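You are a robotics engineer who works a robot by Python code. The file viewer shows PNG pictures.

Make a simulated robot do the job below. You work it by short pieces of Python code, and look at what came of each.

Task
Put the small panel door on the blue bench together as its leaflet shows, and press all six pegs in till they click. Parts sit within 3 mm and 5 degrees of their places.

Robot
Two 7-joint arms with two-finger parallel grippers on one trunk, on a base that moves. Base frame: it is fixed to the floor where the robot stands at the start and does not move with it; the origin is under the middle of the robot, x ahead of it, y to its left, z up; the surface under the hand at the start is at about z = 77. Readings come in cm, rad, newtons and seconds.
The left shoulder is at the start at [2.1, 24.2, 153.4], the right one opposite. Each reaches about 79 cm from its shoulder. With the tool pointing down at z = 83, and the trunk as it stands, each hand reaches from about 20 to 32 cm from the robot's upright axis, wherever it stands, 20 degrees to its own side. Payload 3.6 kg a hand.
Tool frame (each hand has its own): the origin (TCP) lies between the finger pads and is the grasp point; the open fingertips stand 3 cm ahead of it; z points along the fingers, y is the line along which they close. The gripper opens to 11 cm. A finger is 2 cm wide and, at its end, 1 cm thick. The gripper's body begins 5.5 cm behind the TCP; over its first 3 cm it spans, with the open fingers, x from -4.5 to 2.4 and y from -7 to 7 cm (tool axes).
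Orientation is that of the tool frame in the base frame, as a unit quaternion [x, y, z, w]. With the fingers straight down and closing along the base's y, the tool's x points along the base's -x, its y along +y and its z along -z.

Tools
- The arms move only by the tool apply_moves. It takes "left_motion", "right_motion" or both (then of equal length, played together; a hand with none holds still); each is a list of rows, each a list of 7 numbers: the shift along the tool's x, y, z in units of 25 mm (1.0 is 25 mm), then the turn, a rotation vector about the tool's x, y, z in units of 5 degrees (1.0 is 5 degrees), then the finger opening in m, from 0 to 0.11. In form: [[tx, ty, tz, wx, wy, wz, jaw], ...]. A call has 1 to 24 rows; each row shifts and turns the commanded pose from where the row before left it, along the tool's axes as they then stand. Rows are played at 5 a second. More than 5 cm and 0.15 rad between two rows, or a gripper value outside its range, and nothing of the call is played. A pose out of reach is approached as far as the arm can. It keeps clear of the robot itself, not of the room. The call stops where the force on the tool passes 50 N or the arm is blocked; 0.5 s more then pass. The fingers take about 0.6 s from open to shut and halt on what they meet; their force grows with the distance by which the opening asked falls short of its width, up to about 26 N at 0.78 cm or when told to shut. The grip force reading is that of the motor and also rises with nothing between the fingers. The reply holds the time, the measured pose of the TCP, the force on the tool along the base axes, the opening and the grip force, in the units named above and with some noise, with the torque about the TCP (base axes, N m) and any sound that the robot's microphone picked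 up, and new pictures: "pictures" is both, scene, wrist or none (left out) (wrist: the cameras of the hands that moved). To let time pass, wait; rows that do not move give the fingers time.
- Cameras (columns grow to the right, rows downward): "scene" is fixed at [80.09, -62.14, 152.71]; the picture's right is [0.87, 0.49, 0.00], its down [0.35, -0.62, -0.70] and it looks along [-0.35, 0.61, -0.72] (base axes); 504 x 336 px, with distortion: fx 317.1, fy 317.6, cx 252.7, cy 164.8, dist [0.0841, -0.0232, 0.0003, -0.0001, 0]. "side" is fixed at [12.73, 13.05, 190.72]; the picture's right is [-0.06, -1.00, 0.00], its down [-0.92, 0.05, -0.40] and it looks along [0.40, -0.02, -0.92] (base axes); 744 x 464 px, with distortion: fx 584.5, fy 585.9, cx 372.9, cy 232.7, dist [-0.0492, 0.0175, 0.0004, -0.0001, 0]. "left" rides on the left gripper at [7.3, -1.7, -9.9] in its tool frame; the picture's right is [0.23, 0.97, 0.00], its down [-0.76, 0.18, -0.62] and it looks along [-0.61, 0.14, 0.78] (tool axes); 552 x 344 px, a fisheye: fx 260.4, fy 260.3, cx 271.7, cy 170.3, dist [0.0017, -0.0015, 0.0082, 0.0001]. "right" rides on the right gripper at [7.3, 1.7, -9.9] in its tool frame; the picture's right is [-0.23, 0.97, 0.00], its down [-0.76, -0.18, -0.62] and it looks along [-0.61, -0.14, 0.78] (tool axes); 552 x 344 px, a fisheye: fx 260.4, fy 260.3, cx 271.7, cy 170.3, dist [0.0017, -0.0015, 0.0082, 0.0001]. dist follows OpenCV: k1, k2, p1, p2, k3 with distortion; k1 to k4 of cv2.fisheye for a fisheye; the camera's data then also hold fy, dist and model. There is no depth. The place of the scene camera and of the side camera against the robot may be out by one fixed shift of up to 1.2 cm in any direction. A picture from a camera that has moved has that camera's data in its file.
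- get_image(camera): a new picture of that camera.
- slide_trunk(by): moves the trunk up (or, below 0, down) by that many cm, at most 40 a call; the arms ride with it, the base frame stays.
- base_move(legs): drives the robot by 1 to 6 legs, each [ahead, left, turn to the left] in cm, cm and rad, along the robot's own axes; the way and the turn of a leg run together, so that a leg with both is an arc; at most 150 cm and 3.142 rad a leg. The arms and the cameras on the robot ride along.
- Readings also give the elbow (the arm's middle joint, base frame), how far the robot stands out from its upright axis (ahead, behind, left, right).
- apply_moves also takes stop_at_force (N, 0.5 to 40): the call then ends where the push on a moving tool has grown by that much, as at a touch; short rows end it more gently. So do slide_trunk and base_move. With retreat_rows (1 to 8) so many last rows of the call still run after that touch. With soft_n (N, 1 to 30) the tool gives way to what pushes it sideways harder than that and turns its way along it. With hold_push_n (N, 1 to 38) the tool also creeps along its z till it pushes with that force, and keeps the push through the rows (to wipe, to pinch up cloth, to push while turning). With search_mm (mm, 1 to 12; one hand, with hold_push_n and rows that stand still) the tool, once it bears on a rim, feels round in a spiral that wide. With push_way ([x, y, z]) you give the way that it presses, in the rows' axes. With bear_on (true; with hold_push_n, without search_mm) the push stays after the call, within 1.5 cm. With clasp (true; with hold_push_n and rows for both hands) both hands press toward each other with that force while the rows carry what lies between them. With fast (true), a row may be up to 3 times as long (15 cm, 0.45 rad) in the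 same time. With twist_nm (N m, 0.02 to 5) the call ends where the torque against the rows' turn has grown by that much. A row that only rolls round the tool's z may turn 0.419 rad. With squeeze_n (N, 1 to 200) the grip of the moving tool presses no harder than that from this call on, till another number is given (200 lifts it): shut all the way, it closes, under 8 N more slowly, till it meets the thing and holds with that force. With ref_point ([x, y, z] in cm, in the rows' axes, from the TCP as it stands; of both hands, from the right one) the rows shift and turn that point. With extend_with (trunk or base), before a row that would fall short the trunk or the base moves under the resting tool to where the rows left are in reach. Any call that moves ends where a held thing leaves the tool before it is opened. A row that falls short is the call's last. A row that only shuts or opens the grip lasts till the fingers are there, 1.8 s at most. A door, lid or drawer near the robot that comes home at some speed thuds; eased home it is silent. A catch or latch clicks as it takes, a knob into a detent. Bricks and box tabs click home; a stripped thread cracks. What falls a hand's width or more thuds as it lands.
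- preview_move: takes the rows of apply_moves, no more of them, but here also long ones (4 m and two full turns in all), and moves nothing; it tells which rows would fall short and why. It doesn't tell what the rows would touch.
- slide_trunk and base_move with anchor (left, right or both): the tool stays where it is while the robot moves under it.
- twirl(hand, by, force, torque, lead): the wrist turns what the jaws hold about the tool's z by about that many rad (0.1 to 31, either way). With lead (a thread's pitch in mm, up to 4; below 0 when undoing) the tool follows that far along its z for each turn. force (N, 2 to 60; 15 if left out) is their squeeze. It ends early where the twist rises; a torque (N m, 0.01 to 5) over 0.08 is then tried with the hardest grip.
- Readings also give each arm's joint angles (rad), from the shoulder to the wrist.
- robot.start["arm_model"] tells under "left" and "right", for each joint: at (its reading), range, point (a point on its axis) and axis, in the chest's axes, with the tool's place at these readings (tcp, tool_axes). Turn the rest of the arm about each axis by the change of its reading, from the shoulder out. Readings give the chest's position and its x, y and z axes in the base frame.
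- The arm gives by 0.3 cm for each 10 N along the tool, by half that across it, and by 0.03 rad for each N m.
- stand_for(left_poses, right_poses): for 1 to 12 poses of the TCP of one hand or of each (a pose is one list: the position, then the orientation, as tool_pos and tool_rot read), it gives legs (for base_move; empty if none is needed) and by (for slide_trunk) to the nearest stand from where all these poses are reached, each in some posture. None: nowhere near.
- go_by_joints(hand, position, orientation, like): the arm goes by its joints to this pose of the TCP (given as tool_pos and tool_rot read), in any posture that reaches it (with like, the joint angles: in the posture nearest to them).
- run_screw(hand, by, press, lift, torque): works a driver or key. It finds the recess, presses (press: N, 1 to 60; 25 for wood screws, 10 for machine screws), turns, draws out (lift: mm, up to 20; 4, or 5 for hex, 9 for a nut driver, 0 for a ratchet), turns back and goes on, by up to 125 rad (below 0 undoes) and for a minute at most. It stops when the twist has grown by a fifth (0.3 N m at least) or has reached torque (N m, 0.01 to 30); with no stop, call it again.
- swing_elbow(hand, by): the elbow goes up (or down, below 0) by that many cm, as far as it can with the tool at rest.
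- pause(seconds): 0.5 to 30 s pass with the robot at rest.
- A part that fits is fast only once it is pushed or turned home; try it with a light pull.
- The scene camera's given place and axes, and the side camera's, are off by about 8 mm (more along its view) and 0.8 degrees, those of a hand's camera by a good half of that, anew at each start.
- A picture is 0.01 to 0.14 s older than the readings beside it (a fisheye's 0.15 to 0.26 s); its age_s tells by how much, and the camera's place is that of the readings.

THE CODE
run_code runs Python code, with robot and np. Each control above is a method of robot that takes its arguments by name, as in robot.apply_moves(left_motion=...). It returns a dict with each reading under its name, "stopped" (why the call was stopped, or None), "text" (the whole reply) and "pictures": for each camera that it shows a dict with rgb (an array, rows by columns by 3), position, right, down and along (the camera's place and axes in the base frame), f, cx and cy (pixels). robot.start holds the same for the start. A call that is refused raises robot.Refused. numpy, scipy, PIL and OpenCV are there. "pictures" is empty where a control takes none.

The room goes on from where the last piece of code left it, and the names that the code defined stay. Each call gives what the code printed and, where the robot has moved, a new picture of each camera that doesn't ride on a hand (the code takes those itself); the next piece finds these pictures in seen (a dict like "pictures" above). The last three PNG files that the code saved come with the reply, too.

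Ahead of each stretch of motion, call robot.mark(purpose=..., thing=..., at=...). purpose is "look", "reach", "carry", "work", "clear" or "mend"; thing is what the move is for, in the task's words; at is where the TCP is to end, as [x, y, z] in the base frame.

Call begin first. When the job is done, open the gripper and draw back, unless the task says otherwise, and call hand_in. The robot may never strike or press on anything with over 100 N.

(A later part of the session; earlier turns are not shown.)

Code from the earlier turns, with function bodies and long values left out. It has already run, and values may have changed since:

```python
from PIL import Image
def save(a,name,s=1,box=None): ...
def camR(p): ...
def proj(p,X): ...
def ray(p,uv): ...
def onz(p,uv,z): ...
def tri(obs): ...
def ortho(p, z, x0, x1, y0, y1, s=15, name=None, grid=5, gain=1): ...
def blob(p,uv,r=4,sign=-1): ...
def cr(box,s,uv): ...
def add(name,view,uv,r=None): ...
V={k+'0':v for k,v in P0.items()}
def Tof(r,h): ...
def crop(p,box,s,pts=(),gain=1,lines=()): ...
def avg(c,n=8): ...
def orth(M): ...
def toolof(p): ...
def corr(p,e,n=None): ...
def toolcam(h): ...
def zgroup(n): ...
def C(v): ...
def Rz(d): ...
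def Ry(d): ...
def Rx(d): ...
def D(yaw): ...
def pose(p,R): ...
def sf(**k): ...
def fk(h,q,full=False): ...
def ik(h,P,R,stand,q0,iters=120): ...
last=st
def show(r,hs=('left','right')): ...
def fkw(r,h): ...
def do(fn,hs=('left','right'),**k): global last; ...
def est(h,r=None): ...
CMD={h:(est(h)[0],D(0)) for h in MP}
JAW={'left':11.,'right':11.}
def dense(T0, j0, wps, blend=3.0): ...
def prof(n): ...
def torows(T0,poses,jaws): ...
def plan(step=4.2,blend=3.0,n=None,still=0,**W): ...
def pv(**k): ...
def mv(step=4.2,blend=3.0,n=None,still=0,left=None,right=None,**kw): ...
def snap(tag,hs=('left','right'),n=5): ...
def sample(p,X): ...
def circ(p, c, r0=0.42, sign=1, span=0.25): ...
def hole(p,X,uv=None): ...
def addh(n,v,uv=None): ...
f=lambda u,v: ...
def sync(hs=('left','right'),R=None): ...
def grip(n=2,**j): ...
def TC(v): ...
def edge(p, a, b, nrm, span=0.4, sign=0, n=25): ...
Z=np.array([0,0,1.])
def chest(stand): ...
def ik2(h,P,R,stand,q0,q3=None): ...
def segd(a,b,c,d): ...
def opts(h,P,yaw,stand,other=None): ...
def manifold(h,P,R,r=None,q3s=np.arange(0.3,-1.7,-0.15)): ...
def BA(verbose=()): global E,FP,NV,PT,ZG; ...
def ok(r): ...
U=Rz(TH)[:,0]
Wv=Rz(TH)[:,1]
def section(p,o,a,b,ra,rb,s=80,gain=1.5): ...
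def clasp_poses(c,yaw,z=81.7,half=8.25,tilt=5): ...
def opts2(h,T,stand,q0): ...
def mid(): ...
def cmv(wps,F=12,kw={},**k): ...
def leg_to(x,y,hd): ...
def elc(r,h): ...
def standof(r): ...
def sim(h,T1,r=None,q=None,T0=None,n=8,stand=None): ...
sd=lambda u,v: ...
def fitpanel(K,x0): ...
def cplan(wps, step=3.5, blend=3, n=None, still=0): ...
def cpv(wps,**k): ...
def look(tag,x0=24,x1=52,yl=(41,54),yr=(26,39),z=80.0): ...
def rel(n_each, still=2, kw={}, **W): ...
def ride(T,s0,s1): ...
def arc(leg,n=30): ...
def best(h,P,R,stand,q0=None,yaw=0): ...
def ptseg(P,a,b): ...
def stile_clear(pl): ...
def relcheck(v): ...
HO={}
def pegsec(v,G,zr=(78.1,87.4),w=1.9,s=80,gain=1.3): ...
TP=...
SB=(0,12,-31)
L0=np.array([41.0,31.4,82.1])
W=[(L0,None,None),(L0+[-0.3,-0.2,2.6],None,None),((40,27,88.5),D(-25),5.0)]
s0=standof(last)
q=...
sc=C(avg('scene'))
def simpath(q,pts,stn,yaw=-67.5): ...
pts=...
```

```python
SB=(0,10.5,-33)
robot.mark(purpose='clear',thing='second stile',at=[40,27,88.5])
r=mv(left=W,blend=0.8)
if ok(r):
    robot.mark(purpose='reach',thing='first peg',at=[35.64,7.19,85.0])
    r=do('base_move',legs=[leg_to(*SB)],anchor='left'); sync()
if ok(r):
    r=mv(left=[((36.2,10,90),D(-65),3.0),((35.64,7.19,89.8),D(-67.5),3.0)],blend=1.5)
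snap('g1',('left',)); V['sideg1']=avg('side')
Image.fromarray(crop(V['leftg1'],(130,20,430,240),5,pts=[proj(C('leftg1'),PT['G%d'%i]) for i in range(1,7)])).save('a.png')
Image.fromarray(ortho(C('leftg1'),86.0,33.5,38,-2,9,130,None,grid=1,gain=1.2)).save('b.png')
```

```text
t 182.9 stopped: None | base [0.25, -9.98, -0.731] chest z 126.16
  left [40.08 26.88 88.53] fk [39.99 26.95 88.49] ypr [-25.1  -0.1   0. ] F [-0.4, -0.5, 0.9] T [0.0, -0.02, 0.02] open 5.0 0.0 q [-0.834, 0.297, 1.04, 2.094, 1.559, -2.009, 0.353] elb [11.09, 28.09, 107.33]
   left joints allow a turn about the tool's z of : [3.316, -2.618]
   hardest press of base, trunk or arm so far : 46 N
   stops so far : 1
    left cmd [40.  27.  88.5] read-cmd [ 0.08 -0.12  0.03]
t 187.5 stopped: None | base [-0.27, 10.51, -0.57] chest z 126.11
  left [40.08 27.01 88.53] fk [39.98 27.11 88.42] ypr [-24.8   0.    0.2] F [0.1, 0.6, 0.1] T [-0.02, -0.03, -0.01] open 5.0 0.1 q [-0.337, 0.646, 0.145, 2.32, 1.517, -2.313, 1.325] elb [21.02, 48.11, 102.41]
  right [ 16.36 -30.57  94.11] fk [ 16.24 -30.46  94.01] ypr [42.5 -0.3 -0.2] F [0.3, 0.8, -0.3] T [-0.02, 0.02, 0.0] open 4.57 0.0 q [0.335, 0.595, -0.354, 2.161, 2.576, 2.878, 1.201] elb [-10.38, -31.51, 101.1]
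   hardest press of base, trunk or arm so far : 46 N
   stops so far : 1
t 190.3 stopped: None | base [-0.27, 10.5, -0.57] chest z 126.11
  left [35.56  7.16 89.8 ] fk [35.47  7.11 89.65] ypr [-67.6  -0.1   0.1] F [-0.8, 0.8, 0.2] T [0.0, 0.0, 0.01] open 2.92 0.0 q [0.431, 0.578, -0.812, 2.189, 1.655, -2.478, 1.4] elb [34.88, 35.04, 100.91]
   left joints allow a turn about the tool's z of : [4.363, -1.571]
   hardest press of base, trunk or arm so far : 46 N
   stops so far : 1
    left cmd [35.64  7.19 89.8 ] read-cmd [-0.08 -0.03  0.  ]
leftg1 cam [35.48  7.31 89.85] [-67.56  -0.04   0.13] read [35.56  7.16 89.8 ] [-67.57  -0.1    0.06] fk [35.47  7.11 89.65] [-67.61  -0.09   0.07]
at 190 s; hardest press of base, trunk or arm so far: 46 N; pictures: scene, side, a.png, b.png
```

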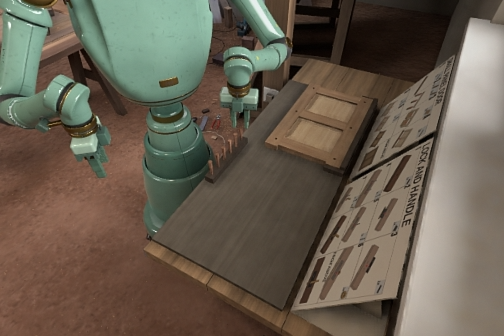

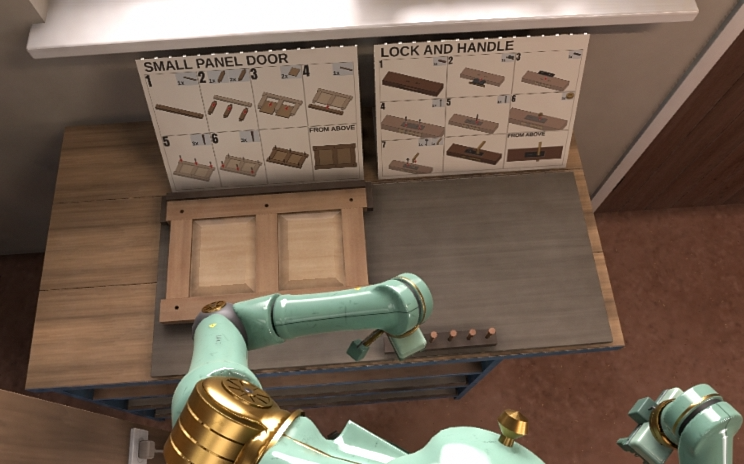

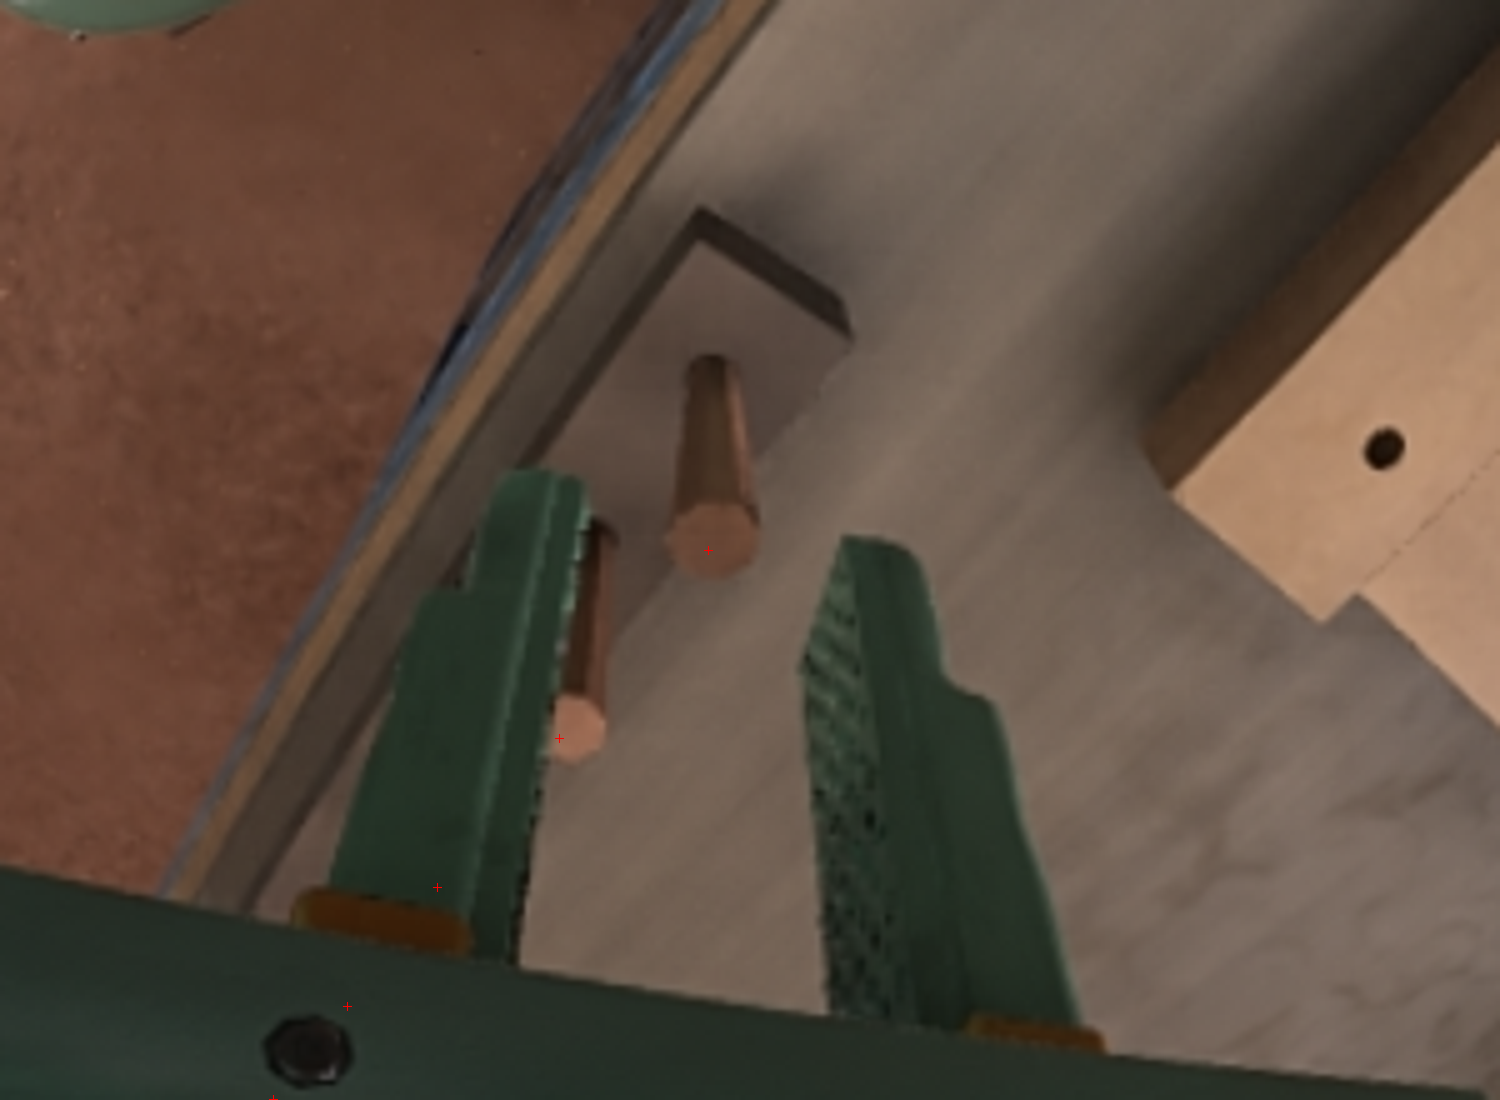

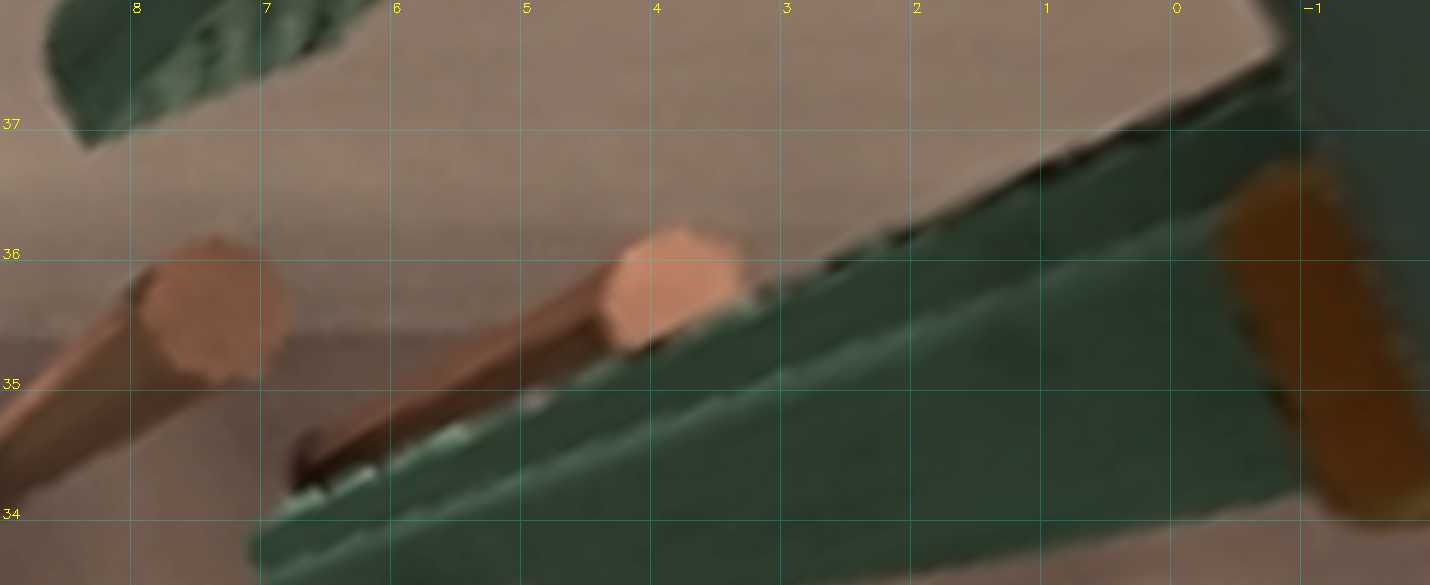

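```python
RP=D(-67.5)
r=mv(left=[((35.70,7.30,85.0),RP,2.4)],step=2.5)
snap('g2',('left',))
r=grip(2,left=0)
snap('g3',('left',))
def toolview(v,box=(225,70,325,200),s=7,zs=(-1,3,4.5,6.3),gain=1.4):
    p=TC(v); return crop(V[v],box,s,pts=[proj(p,np.array([0,0,z])) for z in zs],gain=gain)
Image.fromarray(np.hstack([toolview('leftg2'),toolview('leftg3')])).save('a.png')
```

```text
t 191.1 stopped: None | base [-0.27, 10.5, -0.57] chest z 126.1
  left [35.69  7.14 84.93] fk [35.69  7.23 84.81] ypr [-67.6   0.    0. ] F [0.1, 0.2, 0.4] T [0.0, 0.0, 0.02] open 2.41 0.1 q [0.298, 0.517, -0.749, 2.073, 1.386, -2.313, 1.14] elb [31.51, 35.26, 98.93]
   left joints allow a turn about the tool's z of : [4.189, -2.269]
   hardest press of base, trunk or arm so far : 46 N
   stops so far : 1
    left cmd [35.7  7.3 85. ] read-cmd [-0.01 -0.16 -0.07]
leftg2 cam [35.61  7.36 84.89] [-67.55   0.05  -0.02] read [35.69  7.14 84.93] [-67.57   0.     0.  ] fk [35.69  7.23 84.81] [-67.5    0.11   0.13]
t 191.9 stopped: None | base [-0.27, 10.5, -0.57] chest z 126.09
  left [35.59  7.23 84.82] fk [35.56  7.22 84.82] ypr [-67.6   0.    0. ] F [-0.3, -0.3, -0.8] T [-0.04, 0.0, 0.0] open 0.97 26.0 q [0.295, 0.517, -0.749, 2.077, 1.384, -2.311, 1.138] elb [31.39, 35.25, 98.95]
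   left_mean force : [-0.21, -0.05, 0.42]
   right_mean force : [-0.03, 0.12, -0.01]
   left joints allow a turn about the tool's z of : [4.189, -2.269]
   hardest press of base, trunk or arm so far : 46 N
   stops so far : 1
leftg3 cam [35.65  7.4  84.8 ] [-67.53  -0.09   0.14] read [35.59  7.23 84.82] [-67.57   0.     0.  ] fk [35.56  7.22 84.82] [-67.64  -0.02   0.02]
at 192 s; hardest press of base, trunk or arm so far: 46 N; pictures: scene, side, a.png
```

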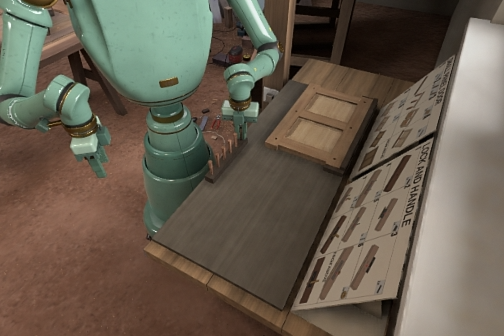

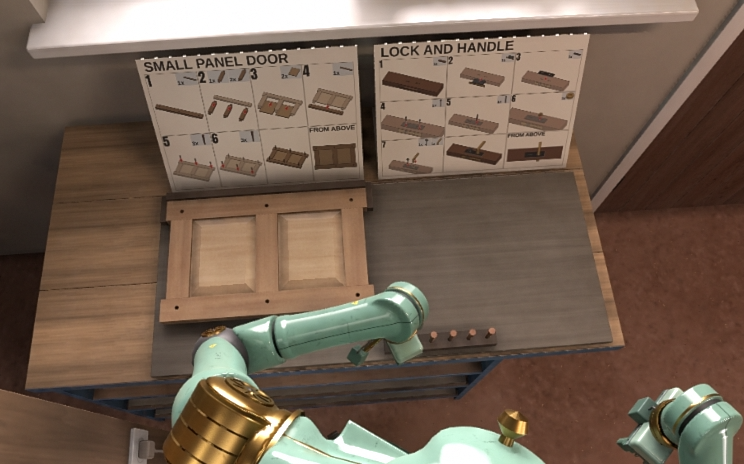

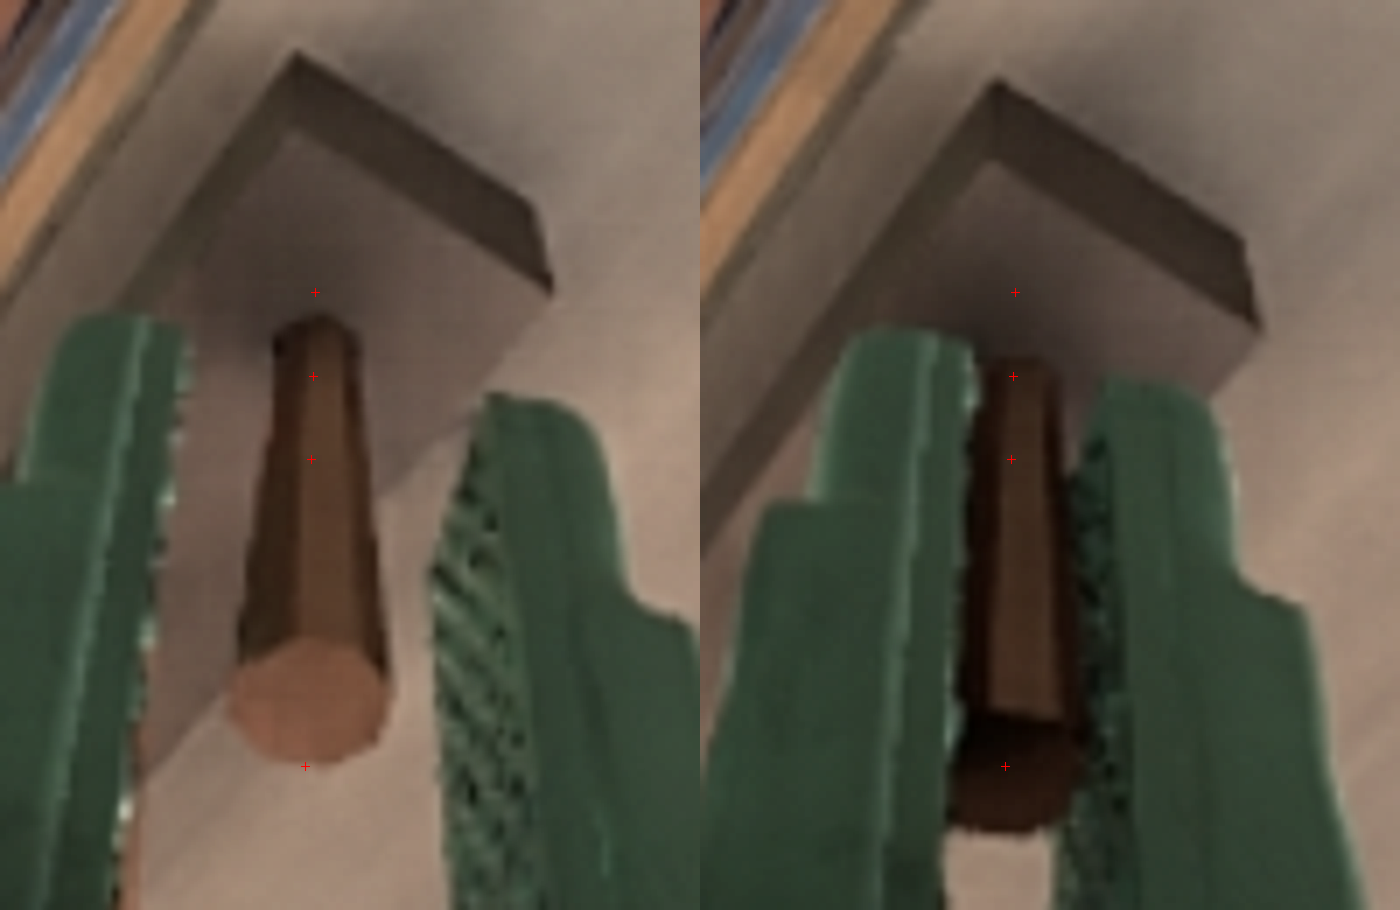

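```python
H=HO['tL']; L0=CMD['left'][0]
W=[(L0+[0,0,3.6],None,None),(L0+[2,3,4.0],None,None),((H[0]-1.2,H[1]-1.8,88.6),None,None),((H[0],H[1],87.7),None,None)]
rows,pl,_=plan(blend=1.0,left=W)['left']; print(np.array([p[0] for p in pl[:4]]).round(2))
rr=pv(left=W+[((H[0],H[1],83.5),None,None)],blend=1.0)
```

```text
[[35.7   7.3  86.67]
 [36.46  8.43 88.75]
 [38.79 11.8  88.98]
 [41.23 15.17 88.95]]
rows 16
every row is in reach
at 192 s; hardest press of base, trunk or arm so far: 46 N; pictures: scene, side
```

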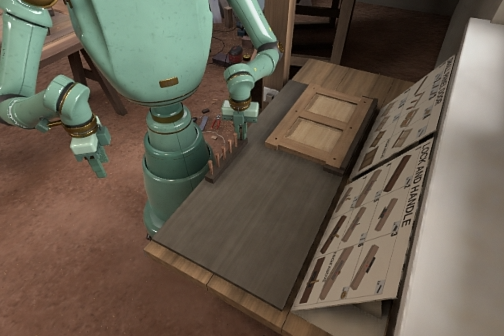

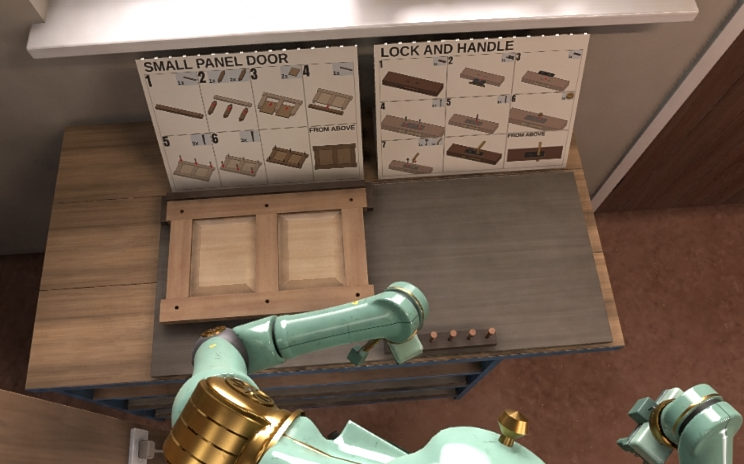

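```python
def mv2(pre,W,still=2,blend=1.5,step=4.2,**kw):
    p0,R=CMD['left']; j=JAW['left']
    rows0=[[*map(float,R.T@np.array([0,0,d])/2.5),0,0,0,j/100] for d in pre]
    CMD['left']=(p0+[0,0,sum(pre)],R)
    rows,poses,js=plan(step,blend,None,still,left=W)['left']; CMD['left']=(p0,R)
    allr=rows0+list(rows); assert len(allr)<=24,len(allr)
    t=robot.preview_move(left_motion=allr)['text']
    if 'every row is in reach' not in t: raise RuntimeError(t)
    r=do('apply_moves',hs=('left',),left_motion=allr,**kw)
    if ok(r): CMD['left']=poses[-1]; JAW['left']=js[-1]
    else: sync(('left',))
    print('    cmd',CMD['left'][0].round(2)); return r
def pegview(v,H,box=(235,80,315,170),s=8,gain=1.3):
    p=TC(v); a=crop(V[v],box,s,pts=[proj(p,np.array([0,0,z])) for z in (3,5.5,6.3)]+[proj(C(v),H)],gain=gain)
    t,R=V[v]['tool']; b=ortho(C(v),80.72,H[0]-2.25,H[0]+2.25,H[1]-2.25,H[1]+2.25,160,None,grid=0.5,gain=gain)
    return np.hstack([a,b[:a.shape[0]]]) if b.shape[0]>=a.shape[0] else np.hstack([a[:b.shape[0]],b])
robot.mark(purpose='carry',thing='first peg',at=[H[0],H[1],85.2])
r=mv2([0.8,1.2,1.0,0.7],[((H[0]-1.2,H[1]-1.8,88.6),None,None),((H[0],H[1],87.7),None,None)])
snap('g4',('left',))
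Image.fromarray(pegview('leftg4',H)).save('a.png')
sc=avg('scene'); u=proj(C(sc),H).astype(int); sd=avg('side'); u2=proj(C(sd),H).astype(int)
Image.fromarray(np.hstack([crop(sc,(u[0]-20,u[1]-30,u[0]+20,u[1]+10),16,gain=1.6),crop(sd,(u2[0]-20,u2[1]-30,u2[0]+20,u2[1]+10),16,gain=1.3)])).save('b.png')
```

```text
t 196.2 stopped: None | base [-0.27, 10.5, -0.57] chest z 126.06
  left [65.96 49.32 87.38] fk [65.9  49.39 87.27] ypr [-67.6   0.    0. ] F [-0.4, -0.6, -0.9] T [0.0, 0.01, 0.01] open 0.97 25.8 q [0.347, 1.0, 0.066, 0.895, 1.482, -1.791, -0.642] elb [37.27, 46.41, 110.81]
   left_mean force : [0.76, 0.7, -0.27]
   right_mean force : [-0.04, 0.07, -0.04]
   left joints allow a turn about the tool's z of : [2.269, -3.665]
   hardest press of base, trunk or arm so far : 46 N
   stops so far : 1
    cmd [65.95 49.34 87.7 ]
leftg4 cam [65.93 49.59 87.36] [-67.65   0.01   0.08] read [65.96 49.32 87.38] [-67.57   0.     0.  ] fk [65.9  49.39 87.27] [-67.65  -0.01   0.  ]
at 196 s; hardest press of base, trunk or arm so far: 46 N; pictures: scene, side, a.png, b.png
```

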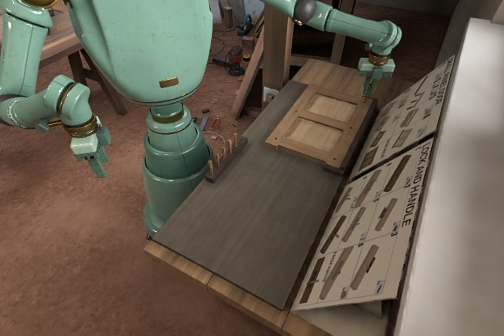

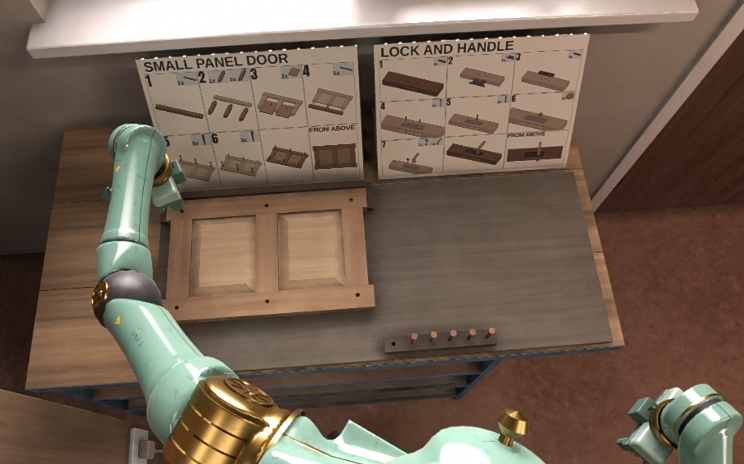

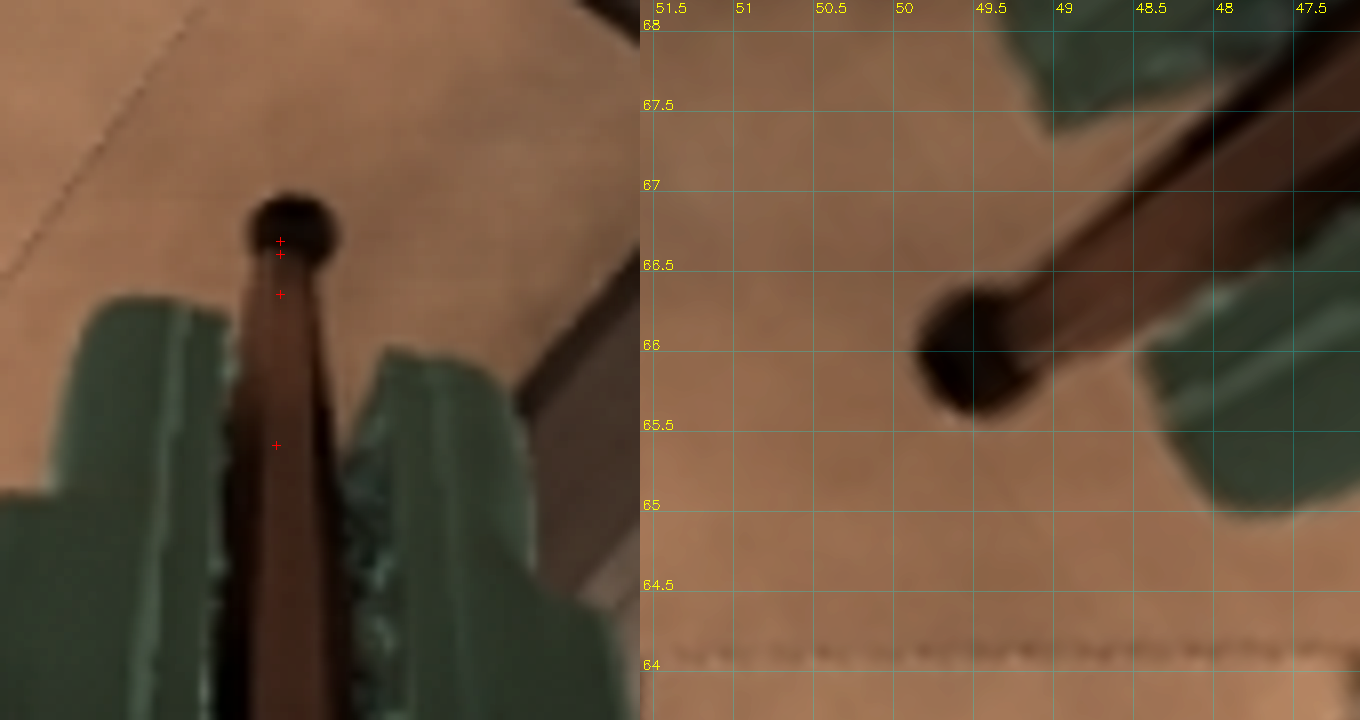

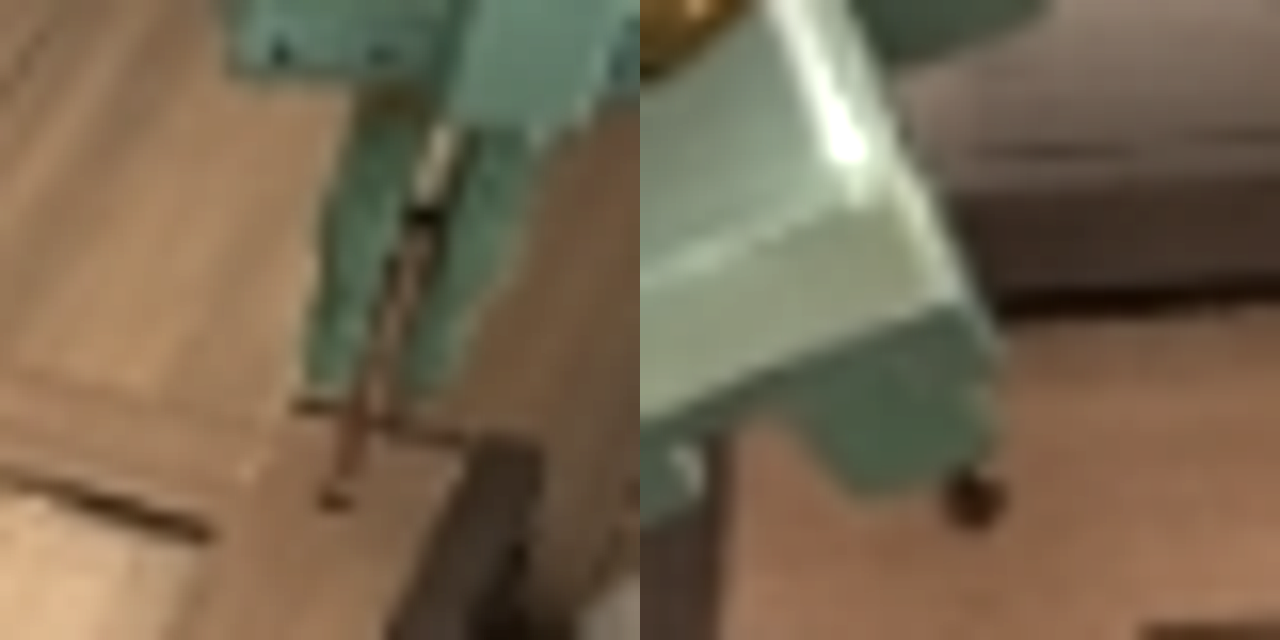

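```python
def down(corr,dzs,still=2,**kw):
    p0,R=CMD['left']; j=JAW['left']; ds=[np.array([0,0,-d],float) for d in dzs]; ds[0]=ds[0]+[corr[0],corr[1],0]
    rows=[[*map(float,R.T@d/2.5),0,0,0,j/100] for d in ds]+[[0,0,0,0,0,0,j/100]]*still
    r=do('apply_moves',hs=('left',),left_motion=rows,**kw)
    p1=p0+np.sum(ds,0)
    if not ok(r) or 'hold_push_n' in kw: p1[2]=(est('left')[0][2]+fkw(r,'left')[0][2])/2
    CMD['left']=(p1,R); return r
robot.mark(purpose='work',thing='first peg',at=[H[0],H[1],84.5])
r=down((0.03,0.07),[0.25,0.25,0.25,0.25,0.3,0.3,0.3,0.3,0.3,0.3,0.3],stop_at_force=5)
snap('g5',('left',))
Image.fromarray(pegview('leftg5',H)).save('a.png')
Image.fromarray(np.hstack([toolview('leftg4'),toolview('leftg5')])).save('b.png')
```

```text
t 198.4 stopped: stopped in row 8 (left hand): the force on the tool changed by as much as was asked; the commanded pose now lies on the row's line, as far along as the tool got | base [-0.27, 10.5, -0.57] chest z 126.06
  left [66.02 49.46 86.05] fk [65.95 49.48 85.97] ypr [-67.6   0.    0. ] F [-0.1, 0.3, -2.0] T [0.03, 0.04, -0.02] open 0.97 25.6 q [0.372, 0.981, 0.047, 0.843, 1.447, -1.745, -0.686] elb [37.63, 46.1, 110.25]
   left joints allow a turn about the tool's z of : [2.269, -3.665]
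   hardest press of base, trunk or arm so far : 46 N
   stops so far : 1
   stopped in row 8 (left hand) : the force on the tool changed by as much as was asked; the commanded pose now lies on the row's line, as far along as the tool got
leftg5 cam [65.97 49.52 86.03] [-67.64   0.05  -0.05] read [66.02 49.46 86.05] [-67.57   0.     0.  ] fk [65.95 49.48 85.97] [-67.57  -0.02   0.07]
at 198 s; hardest press of base, trunk or arm so far: 46 N; pictures: scene, side, a.png, b.png
```

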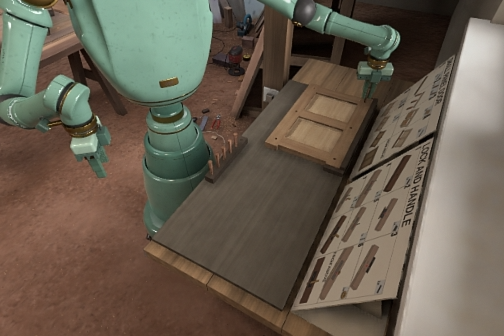

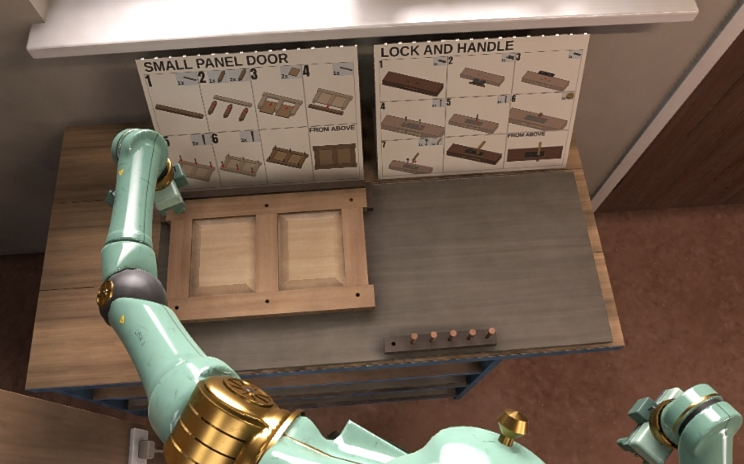

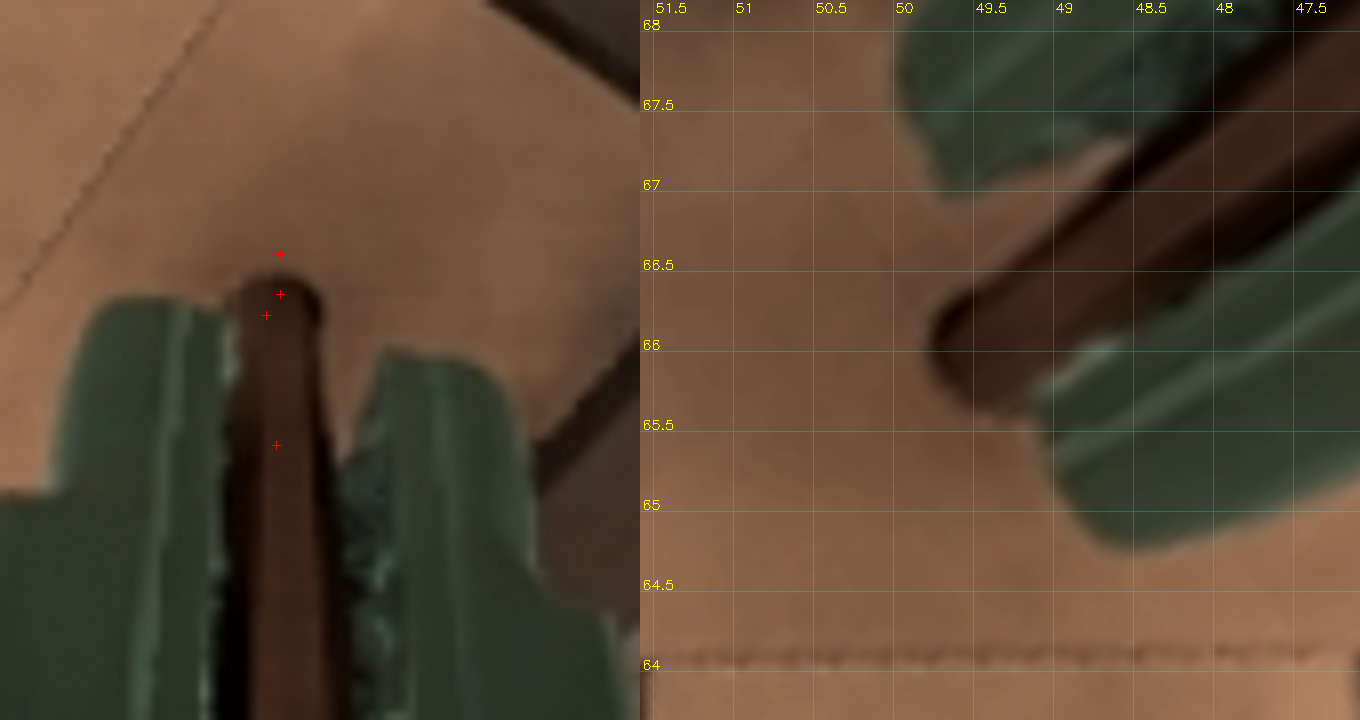

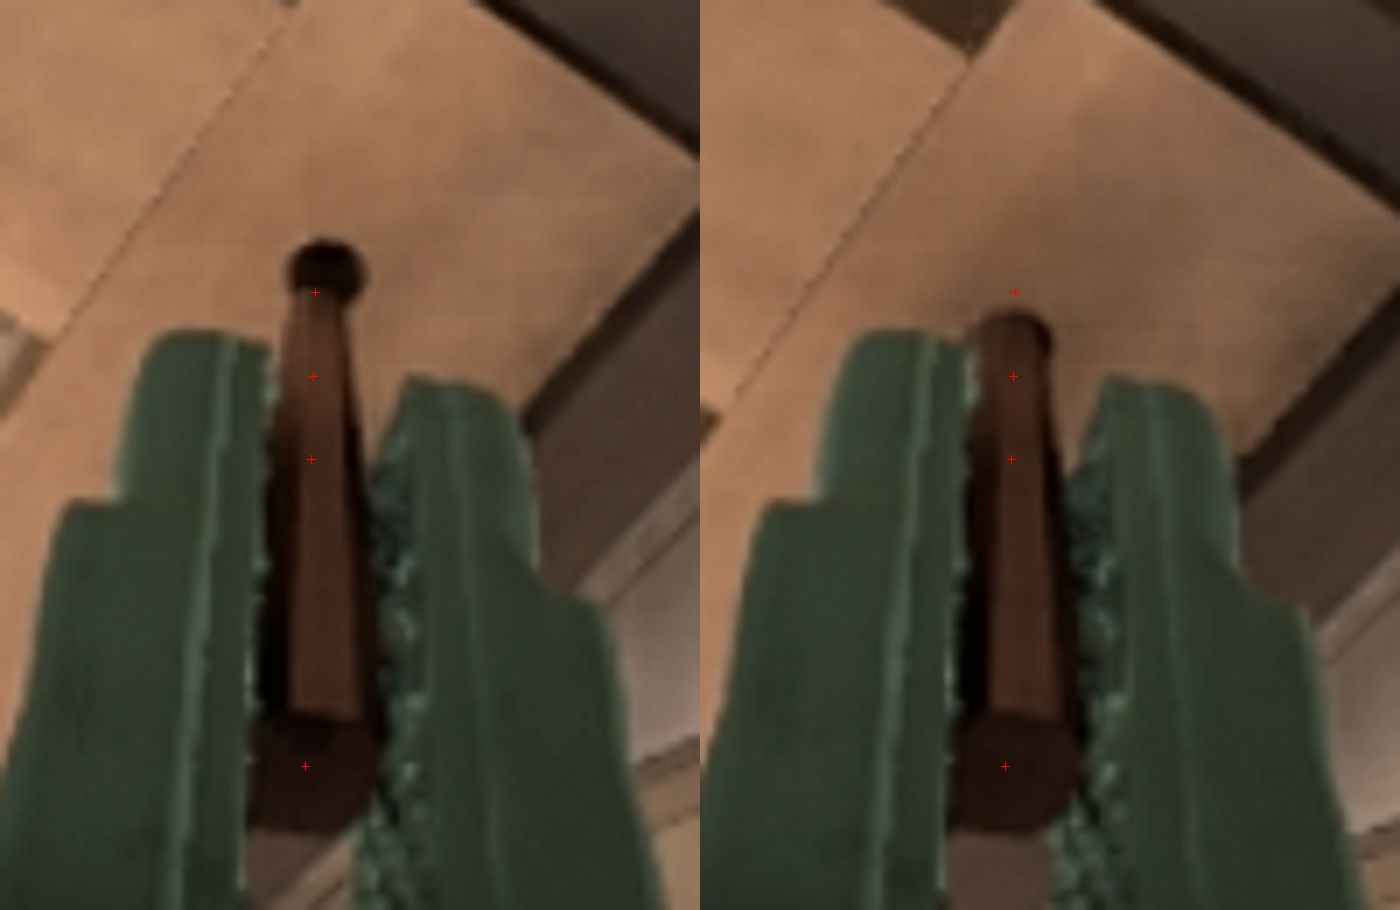

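```python
a=np.hstack([ortho(C(v),80.72,60,70,45,54,70,None,grid=1,gain=1.4) for v in ('leftg4','leftg5')]); Image.fromarray(a).save('a.png')
def gam(im,g=0.45): return (255*(im/255.)**g).astype(np.uint8)
ims=[]
for v in ['leftg4','sides8','sideg1']:
    ims.append(gam(ortho(C(v),80.72,H[0]-1,H[0]+1,H[1]-1,H[1]+1,200,None,grid=0,gain=1.5)))
ims2=[gam(ortho(C('sideg1'),80.72,X[0]-1,X[0]+1,X[1]-1,X[1]+1,100,None,grid=0,gain=1.5)) for X in HO.values()]
Image.fromarray(np.vstack([np.hstack(ims),np.hstack(ims2)])).save('b.png')
sd=C('sideg1')
for n in ['tL','tM','tR']:
    X=HO[n]; u,_,_=hole(sd,X); X=onz(sd,u,80.72)
    print(n,X.round(2),[edge(sd,X-3*U+s*2.3*Wv,X-12*U+s*2.3*Wv,Wv,span=0.5,sign=-s) for s in (1,-1)])
rs=[robot.get_image(camera='left') for i in range(3)]; print([k for k in rs[0]])
```

```text
Traceback (most recent call last):
  File "code98", line 7, in <module>
    Image.fromarray(np.vstack([np.hstack(ims),np.hstack(ims2)])).save('b.png')
                    ~~~~~~~~~^^^^^^^^^^^^^^^^^^^^^^^^^^^^^^^^^^
ValueError: all the input array dimensions except for the concatenation axis must match exactly, but along dimension 1, the array at index 0 has size 1200 and the array at index 1 has size 1199
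at 198 s; hardest press of base, trunk or arm so far: 46 N; pictures: a.png
```

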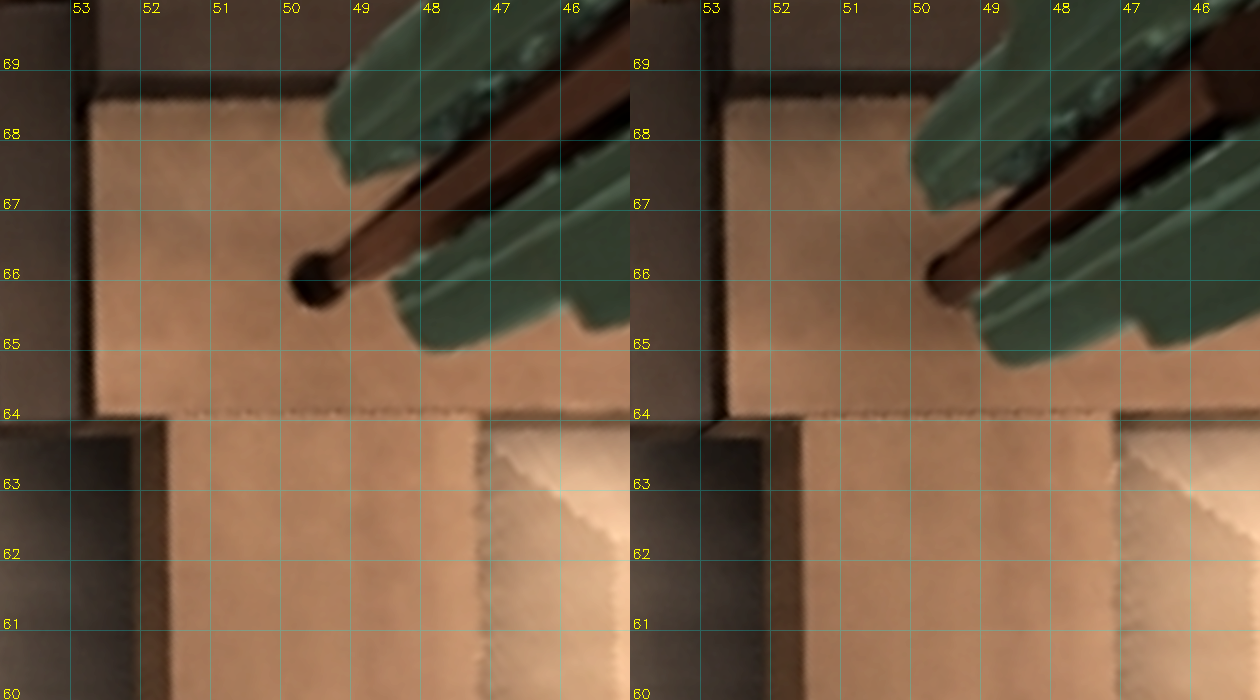

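```python
r=down((-0.01,-0.02),[0.2]*11,still=0,stop_at_force=25)
print(r['text'])
snap('g6',('left',))
Image.fromarray(np.hstack([toolview('leftg5'),toolview('leftg6')])).save('b.png')
```

```text
t 200.9 stopped: None | base [-0.27, 10.5, -0.57] chest z 126.23
  left [65.99 49.35 84.68] fk [65.94 49.4  84.79] ypr [-67.6  -0.2   0.3] F [-2.0, -1.0, 16.8] T [-0.03, 0.1, 0.01] open 0.97 25.7 q [0.408, 0.956, 0.028, 0.775, 1.403, -1.689, -0.744] elb [37.89, 45.24, 109.82]
   left joints allow a turn about the tool's z of : [2.269, -3.84]
   heard : snap
   hardest press of base, trunk or arm so far : 46 N
   stops so far : 1
time: 200.9
left_tool_pos: [65.99, 49.35, 84.68]
left_tool_rot: [0.556, 0.831, 0.001, 0.003]
left_contact_force: [-2.0, -1.0, 16.8]
left_ft_torque: [-0.03, 0.1, 0.01]
left_opening: 0.97
left_grasp_force: 25.7
left_joint angles: [0.408, 0.956, 0.028, 0.775, 1.403, -1.689, -0.744]
left_elbow: [37.89, 45.24, 109.82]
right_tool_pos: [16.18, -30.53, 94.0]
right_tool_rot: [-0.362, 0.932, 0.0, 0.004]
right_contact_force: [0.4, 0.1, 0.7]
right_ft_torque: [0.0, 0.02, -0.02]
right_opening: 4.57
right_grasp_force: 0.1
right_joint angles: [0.335, 0.595, -0.356, 2.161, 2.578, 2.876, 1.201]
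right_elbow: [-10.38, -31.51, 101.1]
left joints allow a turn about the tool's z of: [2.269, -3.84]
trunk travel left (down, up): [-37.5, 38.8]
robot x, y, heading: [-0.27, 10.5, -0.57]
stands out: [42.0, 30.8, 74.3, 48.4]
chest position: [2.33, 8.73, 126.23]
chest axes: [[0.8386, -0.5376, -0.0879], [0.5398, 0.8418, 0.0016], [0.0732, -0.0488, 0.9961]]
heard: snap
hardest press of base, trunk or arm so far: 46 N
stops so far: 1
leftg6 cam [65.84 49.56 84.71] [-67.56  -0.09   0.36] read [65.99 49.35 84.68] [-67.57  -0.22   0.29] fk [65.94 49.4  84.79] [-67.63  -0.19   0.36]
at 201 s; hardest press of base, trunk or arm so far: 46 N; pictures: scene, side, b.png
```

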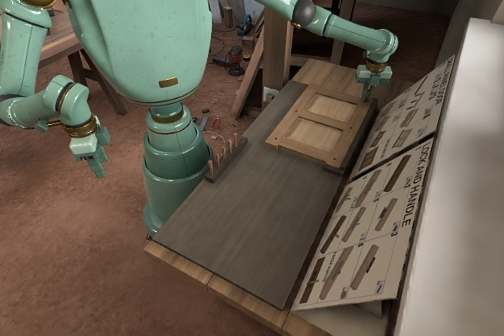

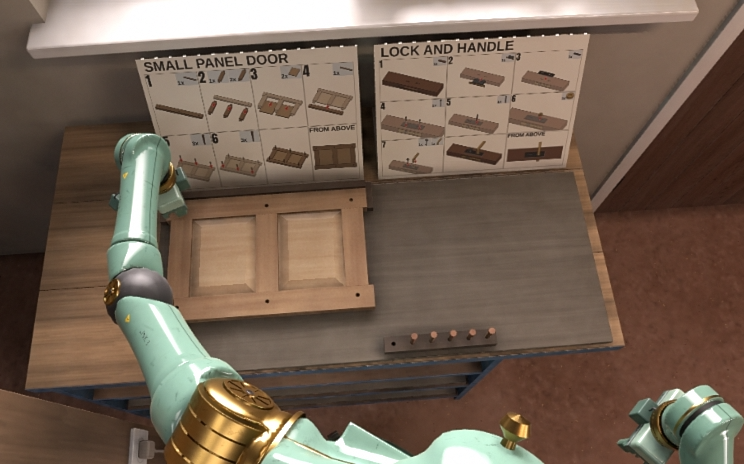

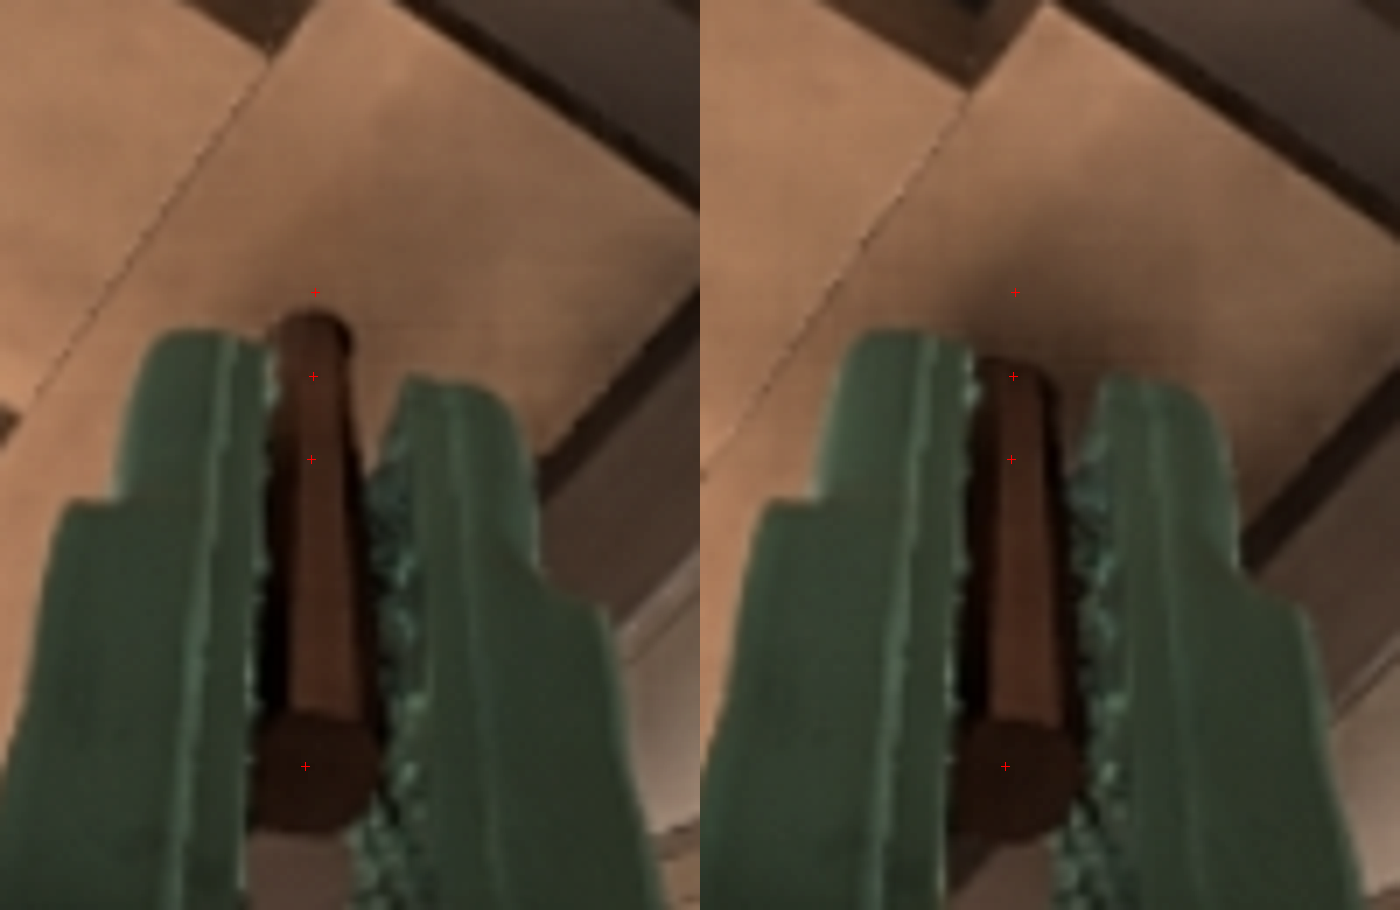

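```python
r=down((0,0),[-0.5,-0.45,-0.3],still=2)
snap('g7',('left',))
Image.fromarray(np.hstack([toolview('leftg6'),toolview('leftg7')])).save('b.png'); print(CMD['left'][0])
```

```text
t 202.0 stopped: None | base [-0.27, 10.5, -0.57] chest z 126.16
  left [65.95 49.37 84.77] fk [65.94 49.37 84.81] ypr [-67.6  -0.1   0.1] F [1.0, 0.2, -5.1] T [0.02, -0.02, 0.04] open 0.94 26.6 q [0.38, 0.963, 0.038, 0.812, 1.421, -1.705, -0.717] elb [37.81, 45.49, 109.95]
   left_mean force : [1.09, -0.91, -4.3]
   right_mean force : [0.17, 0.15, 0.28]
   left joints allow a turn about the tool's z of : [2.269, -3.84]
   hardest press of base, trunk or arm so far : 46 N
   stops so far : 1
leftg7 cam [65.82 49.5  84.72] [-67.6   -0.04   0.08] read [65.95 49.37 84.77] [-67.57  -0.1    0.06] fk [65.94 49.37 84.81] [-67.59  -0.14   0.12]
[65.96580162 49.38584598 85.0578773 ]
at 202 s; hardest press of base, trunk or arm so far: 46 N; pictures: scene, side, b.png
```

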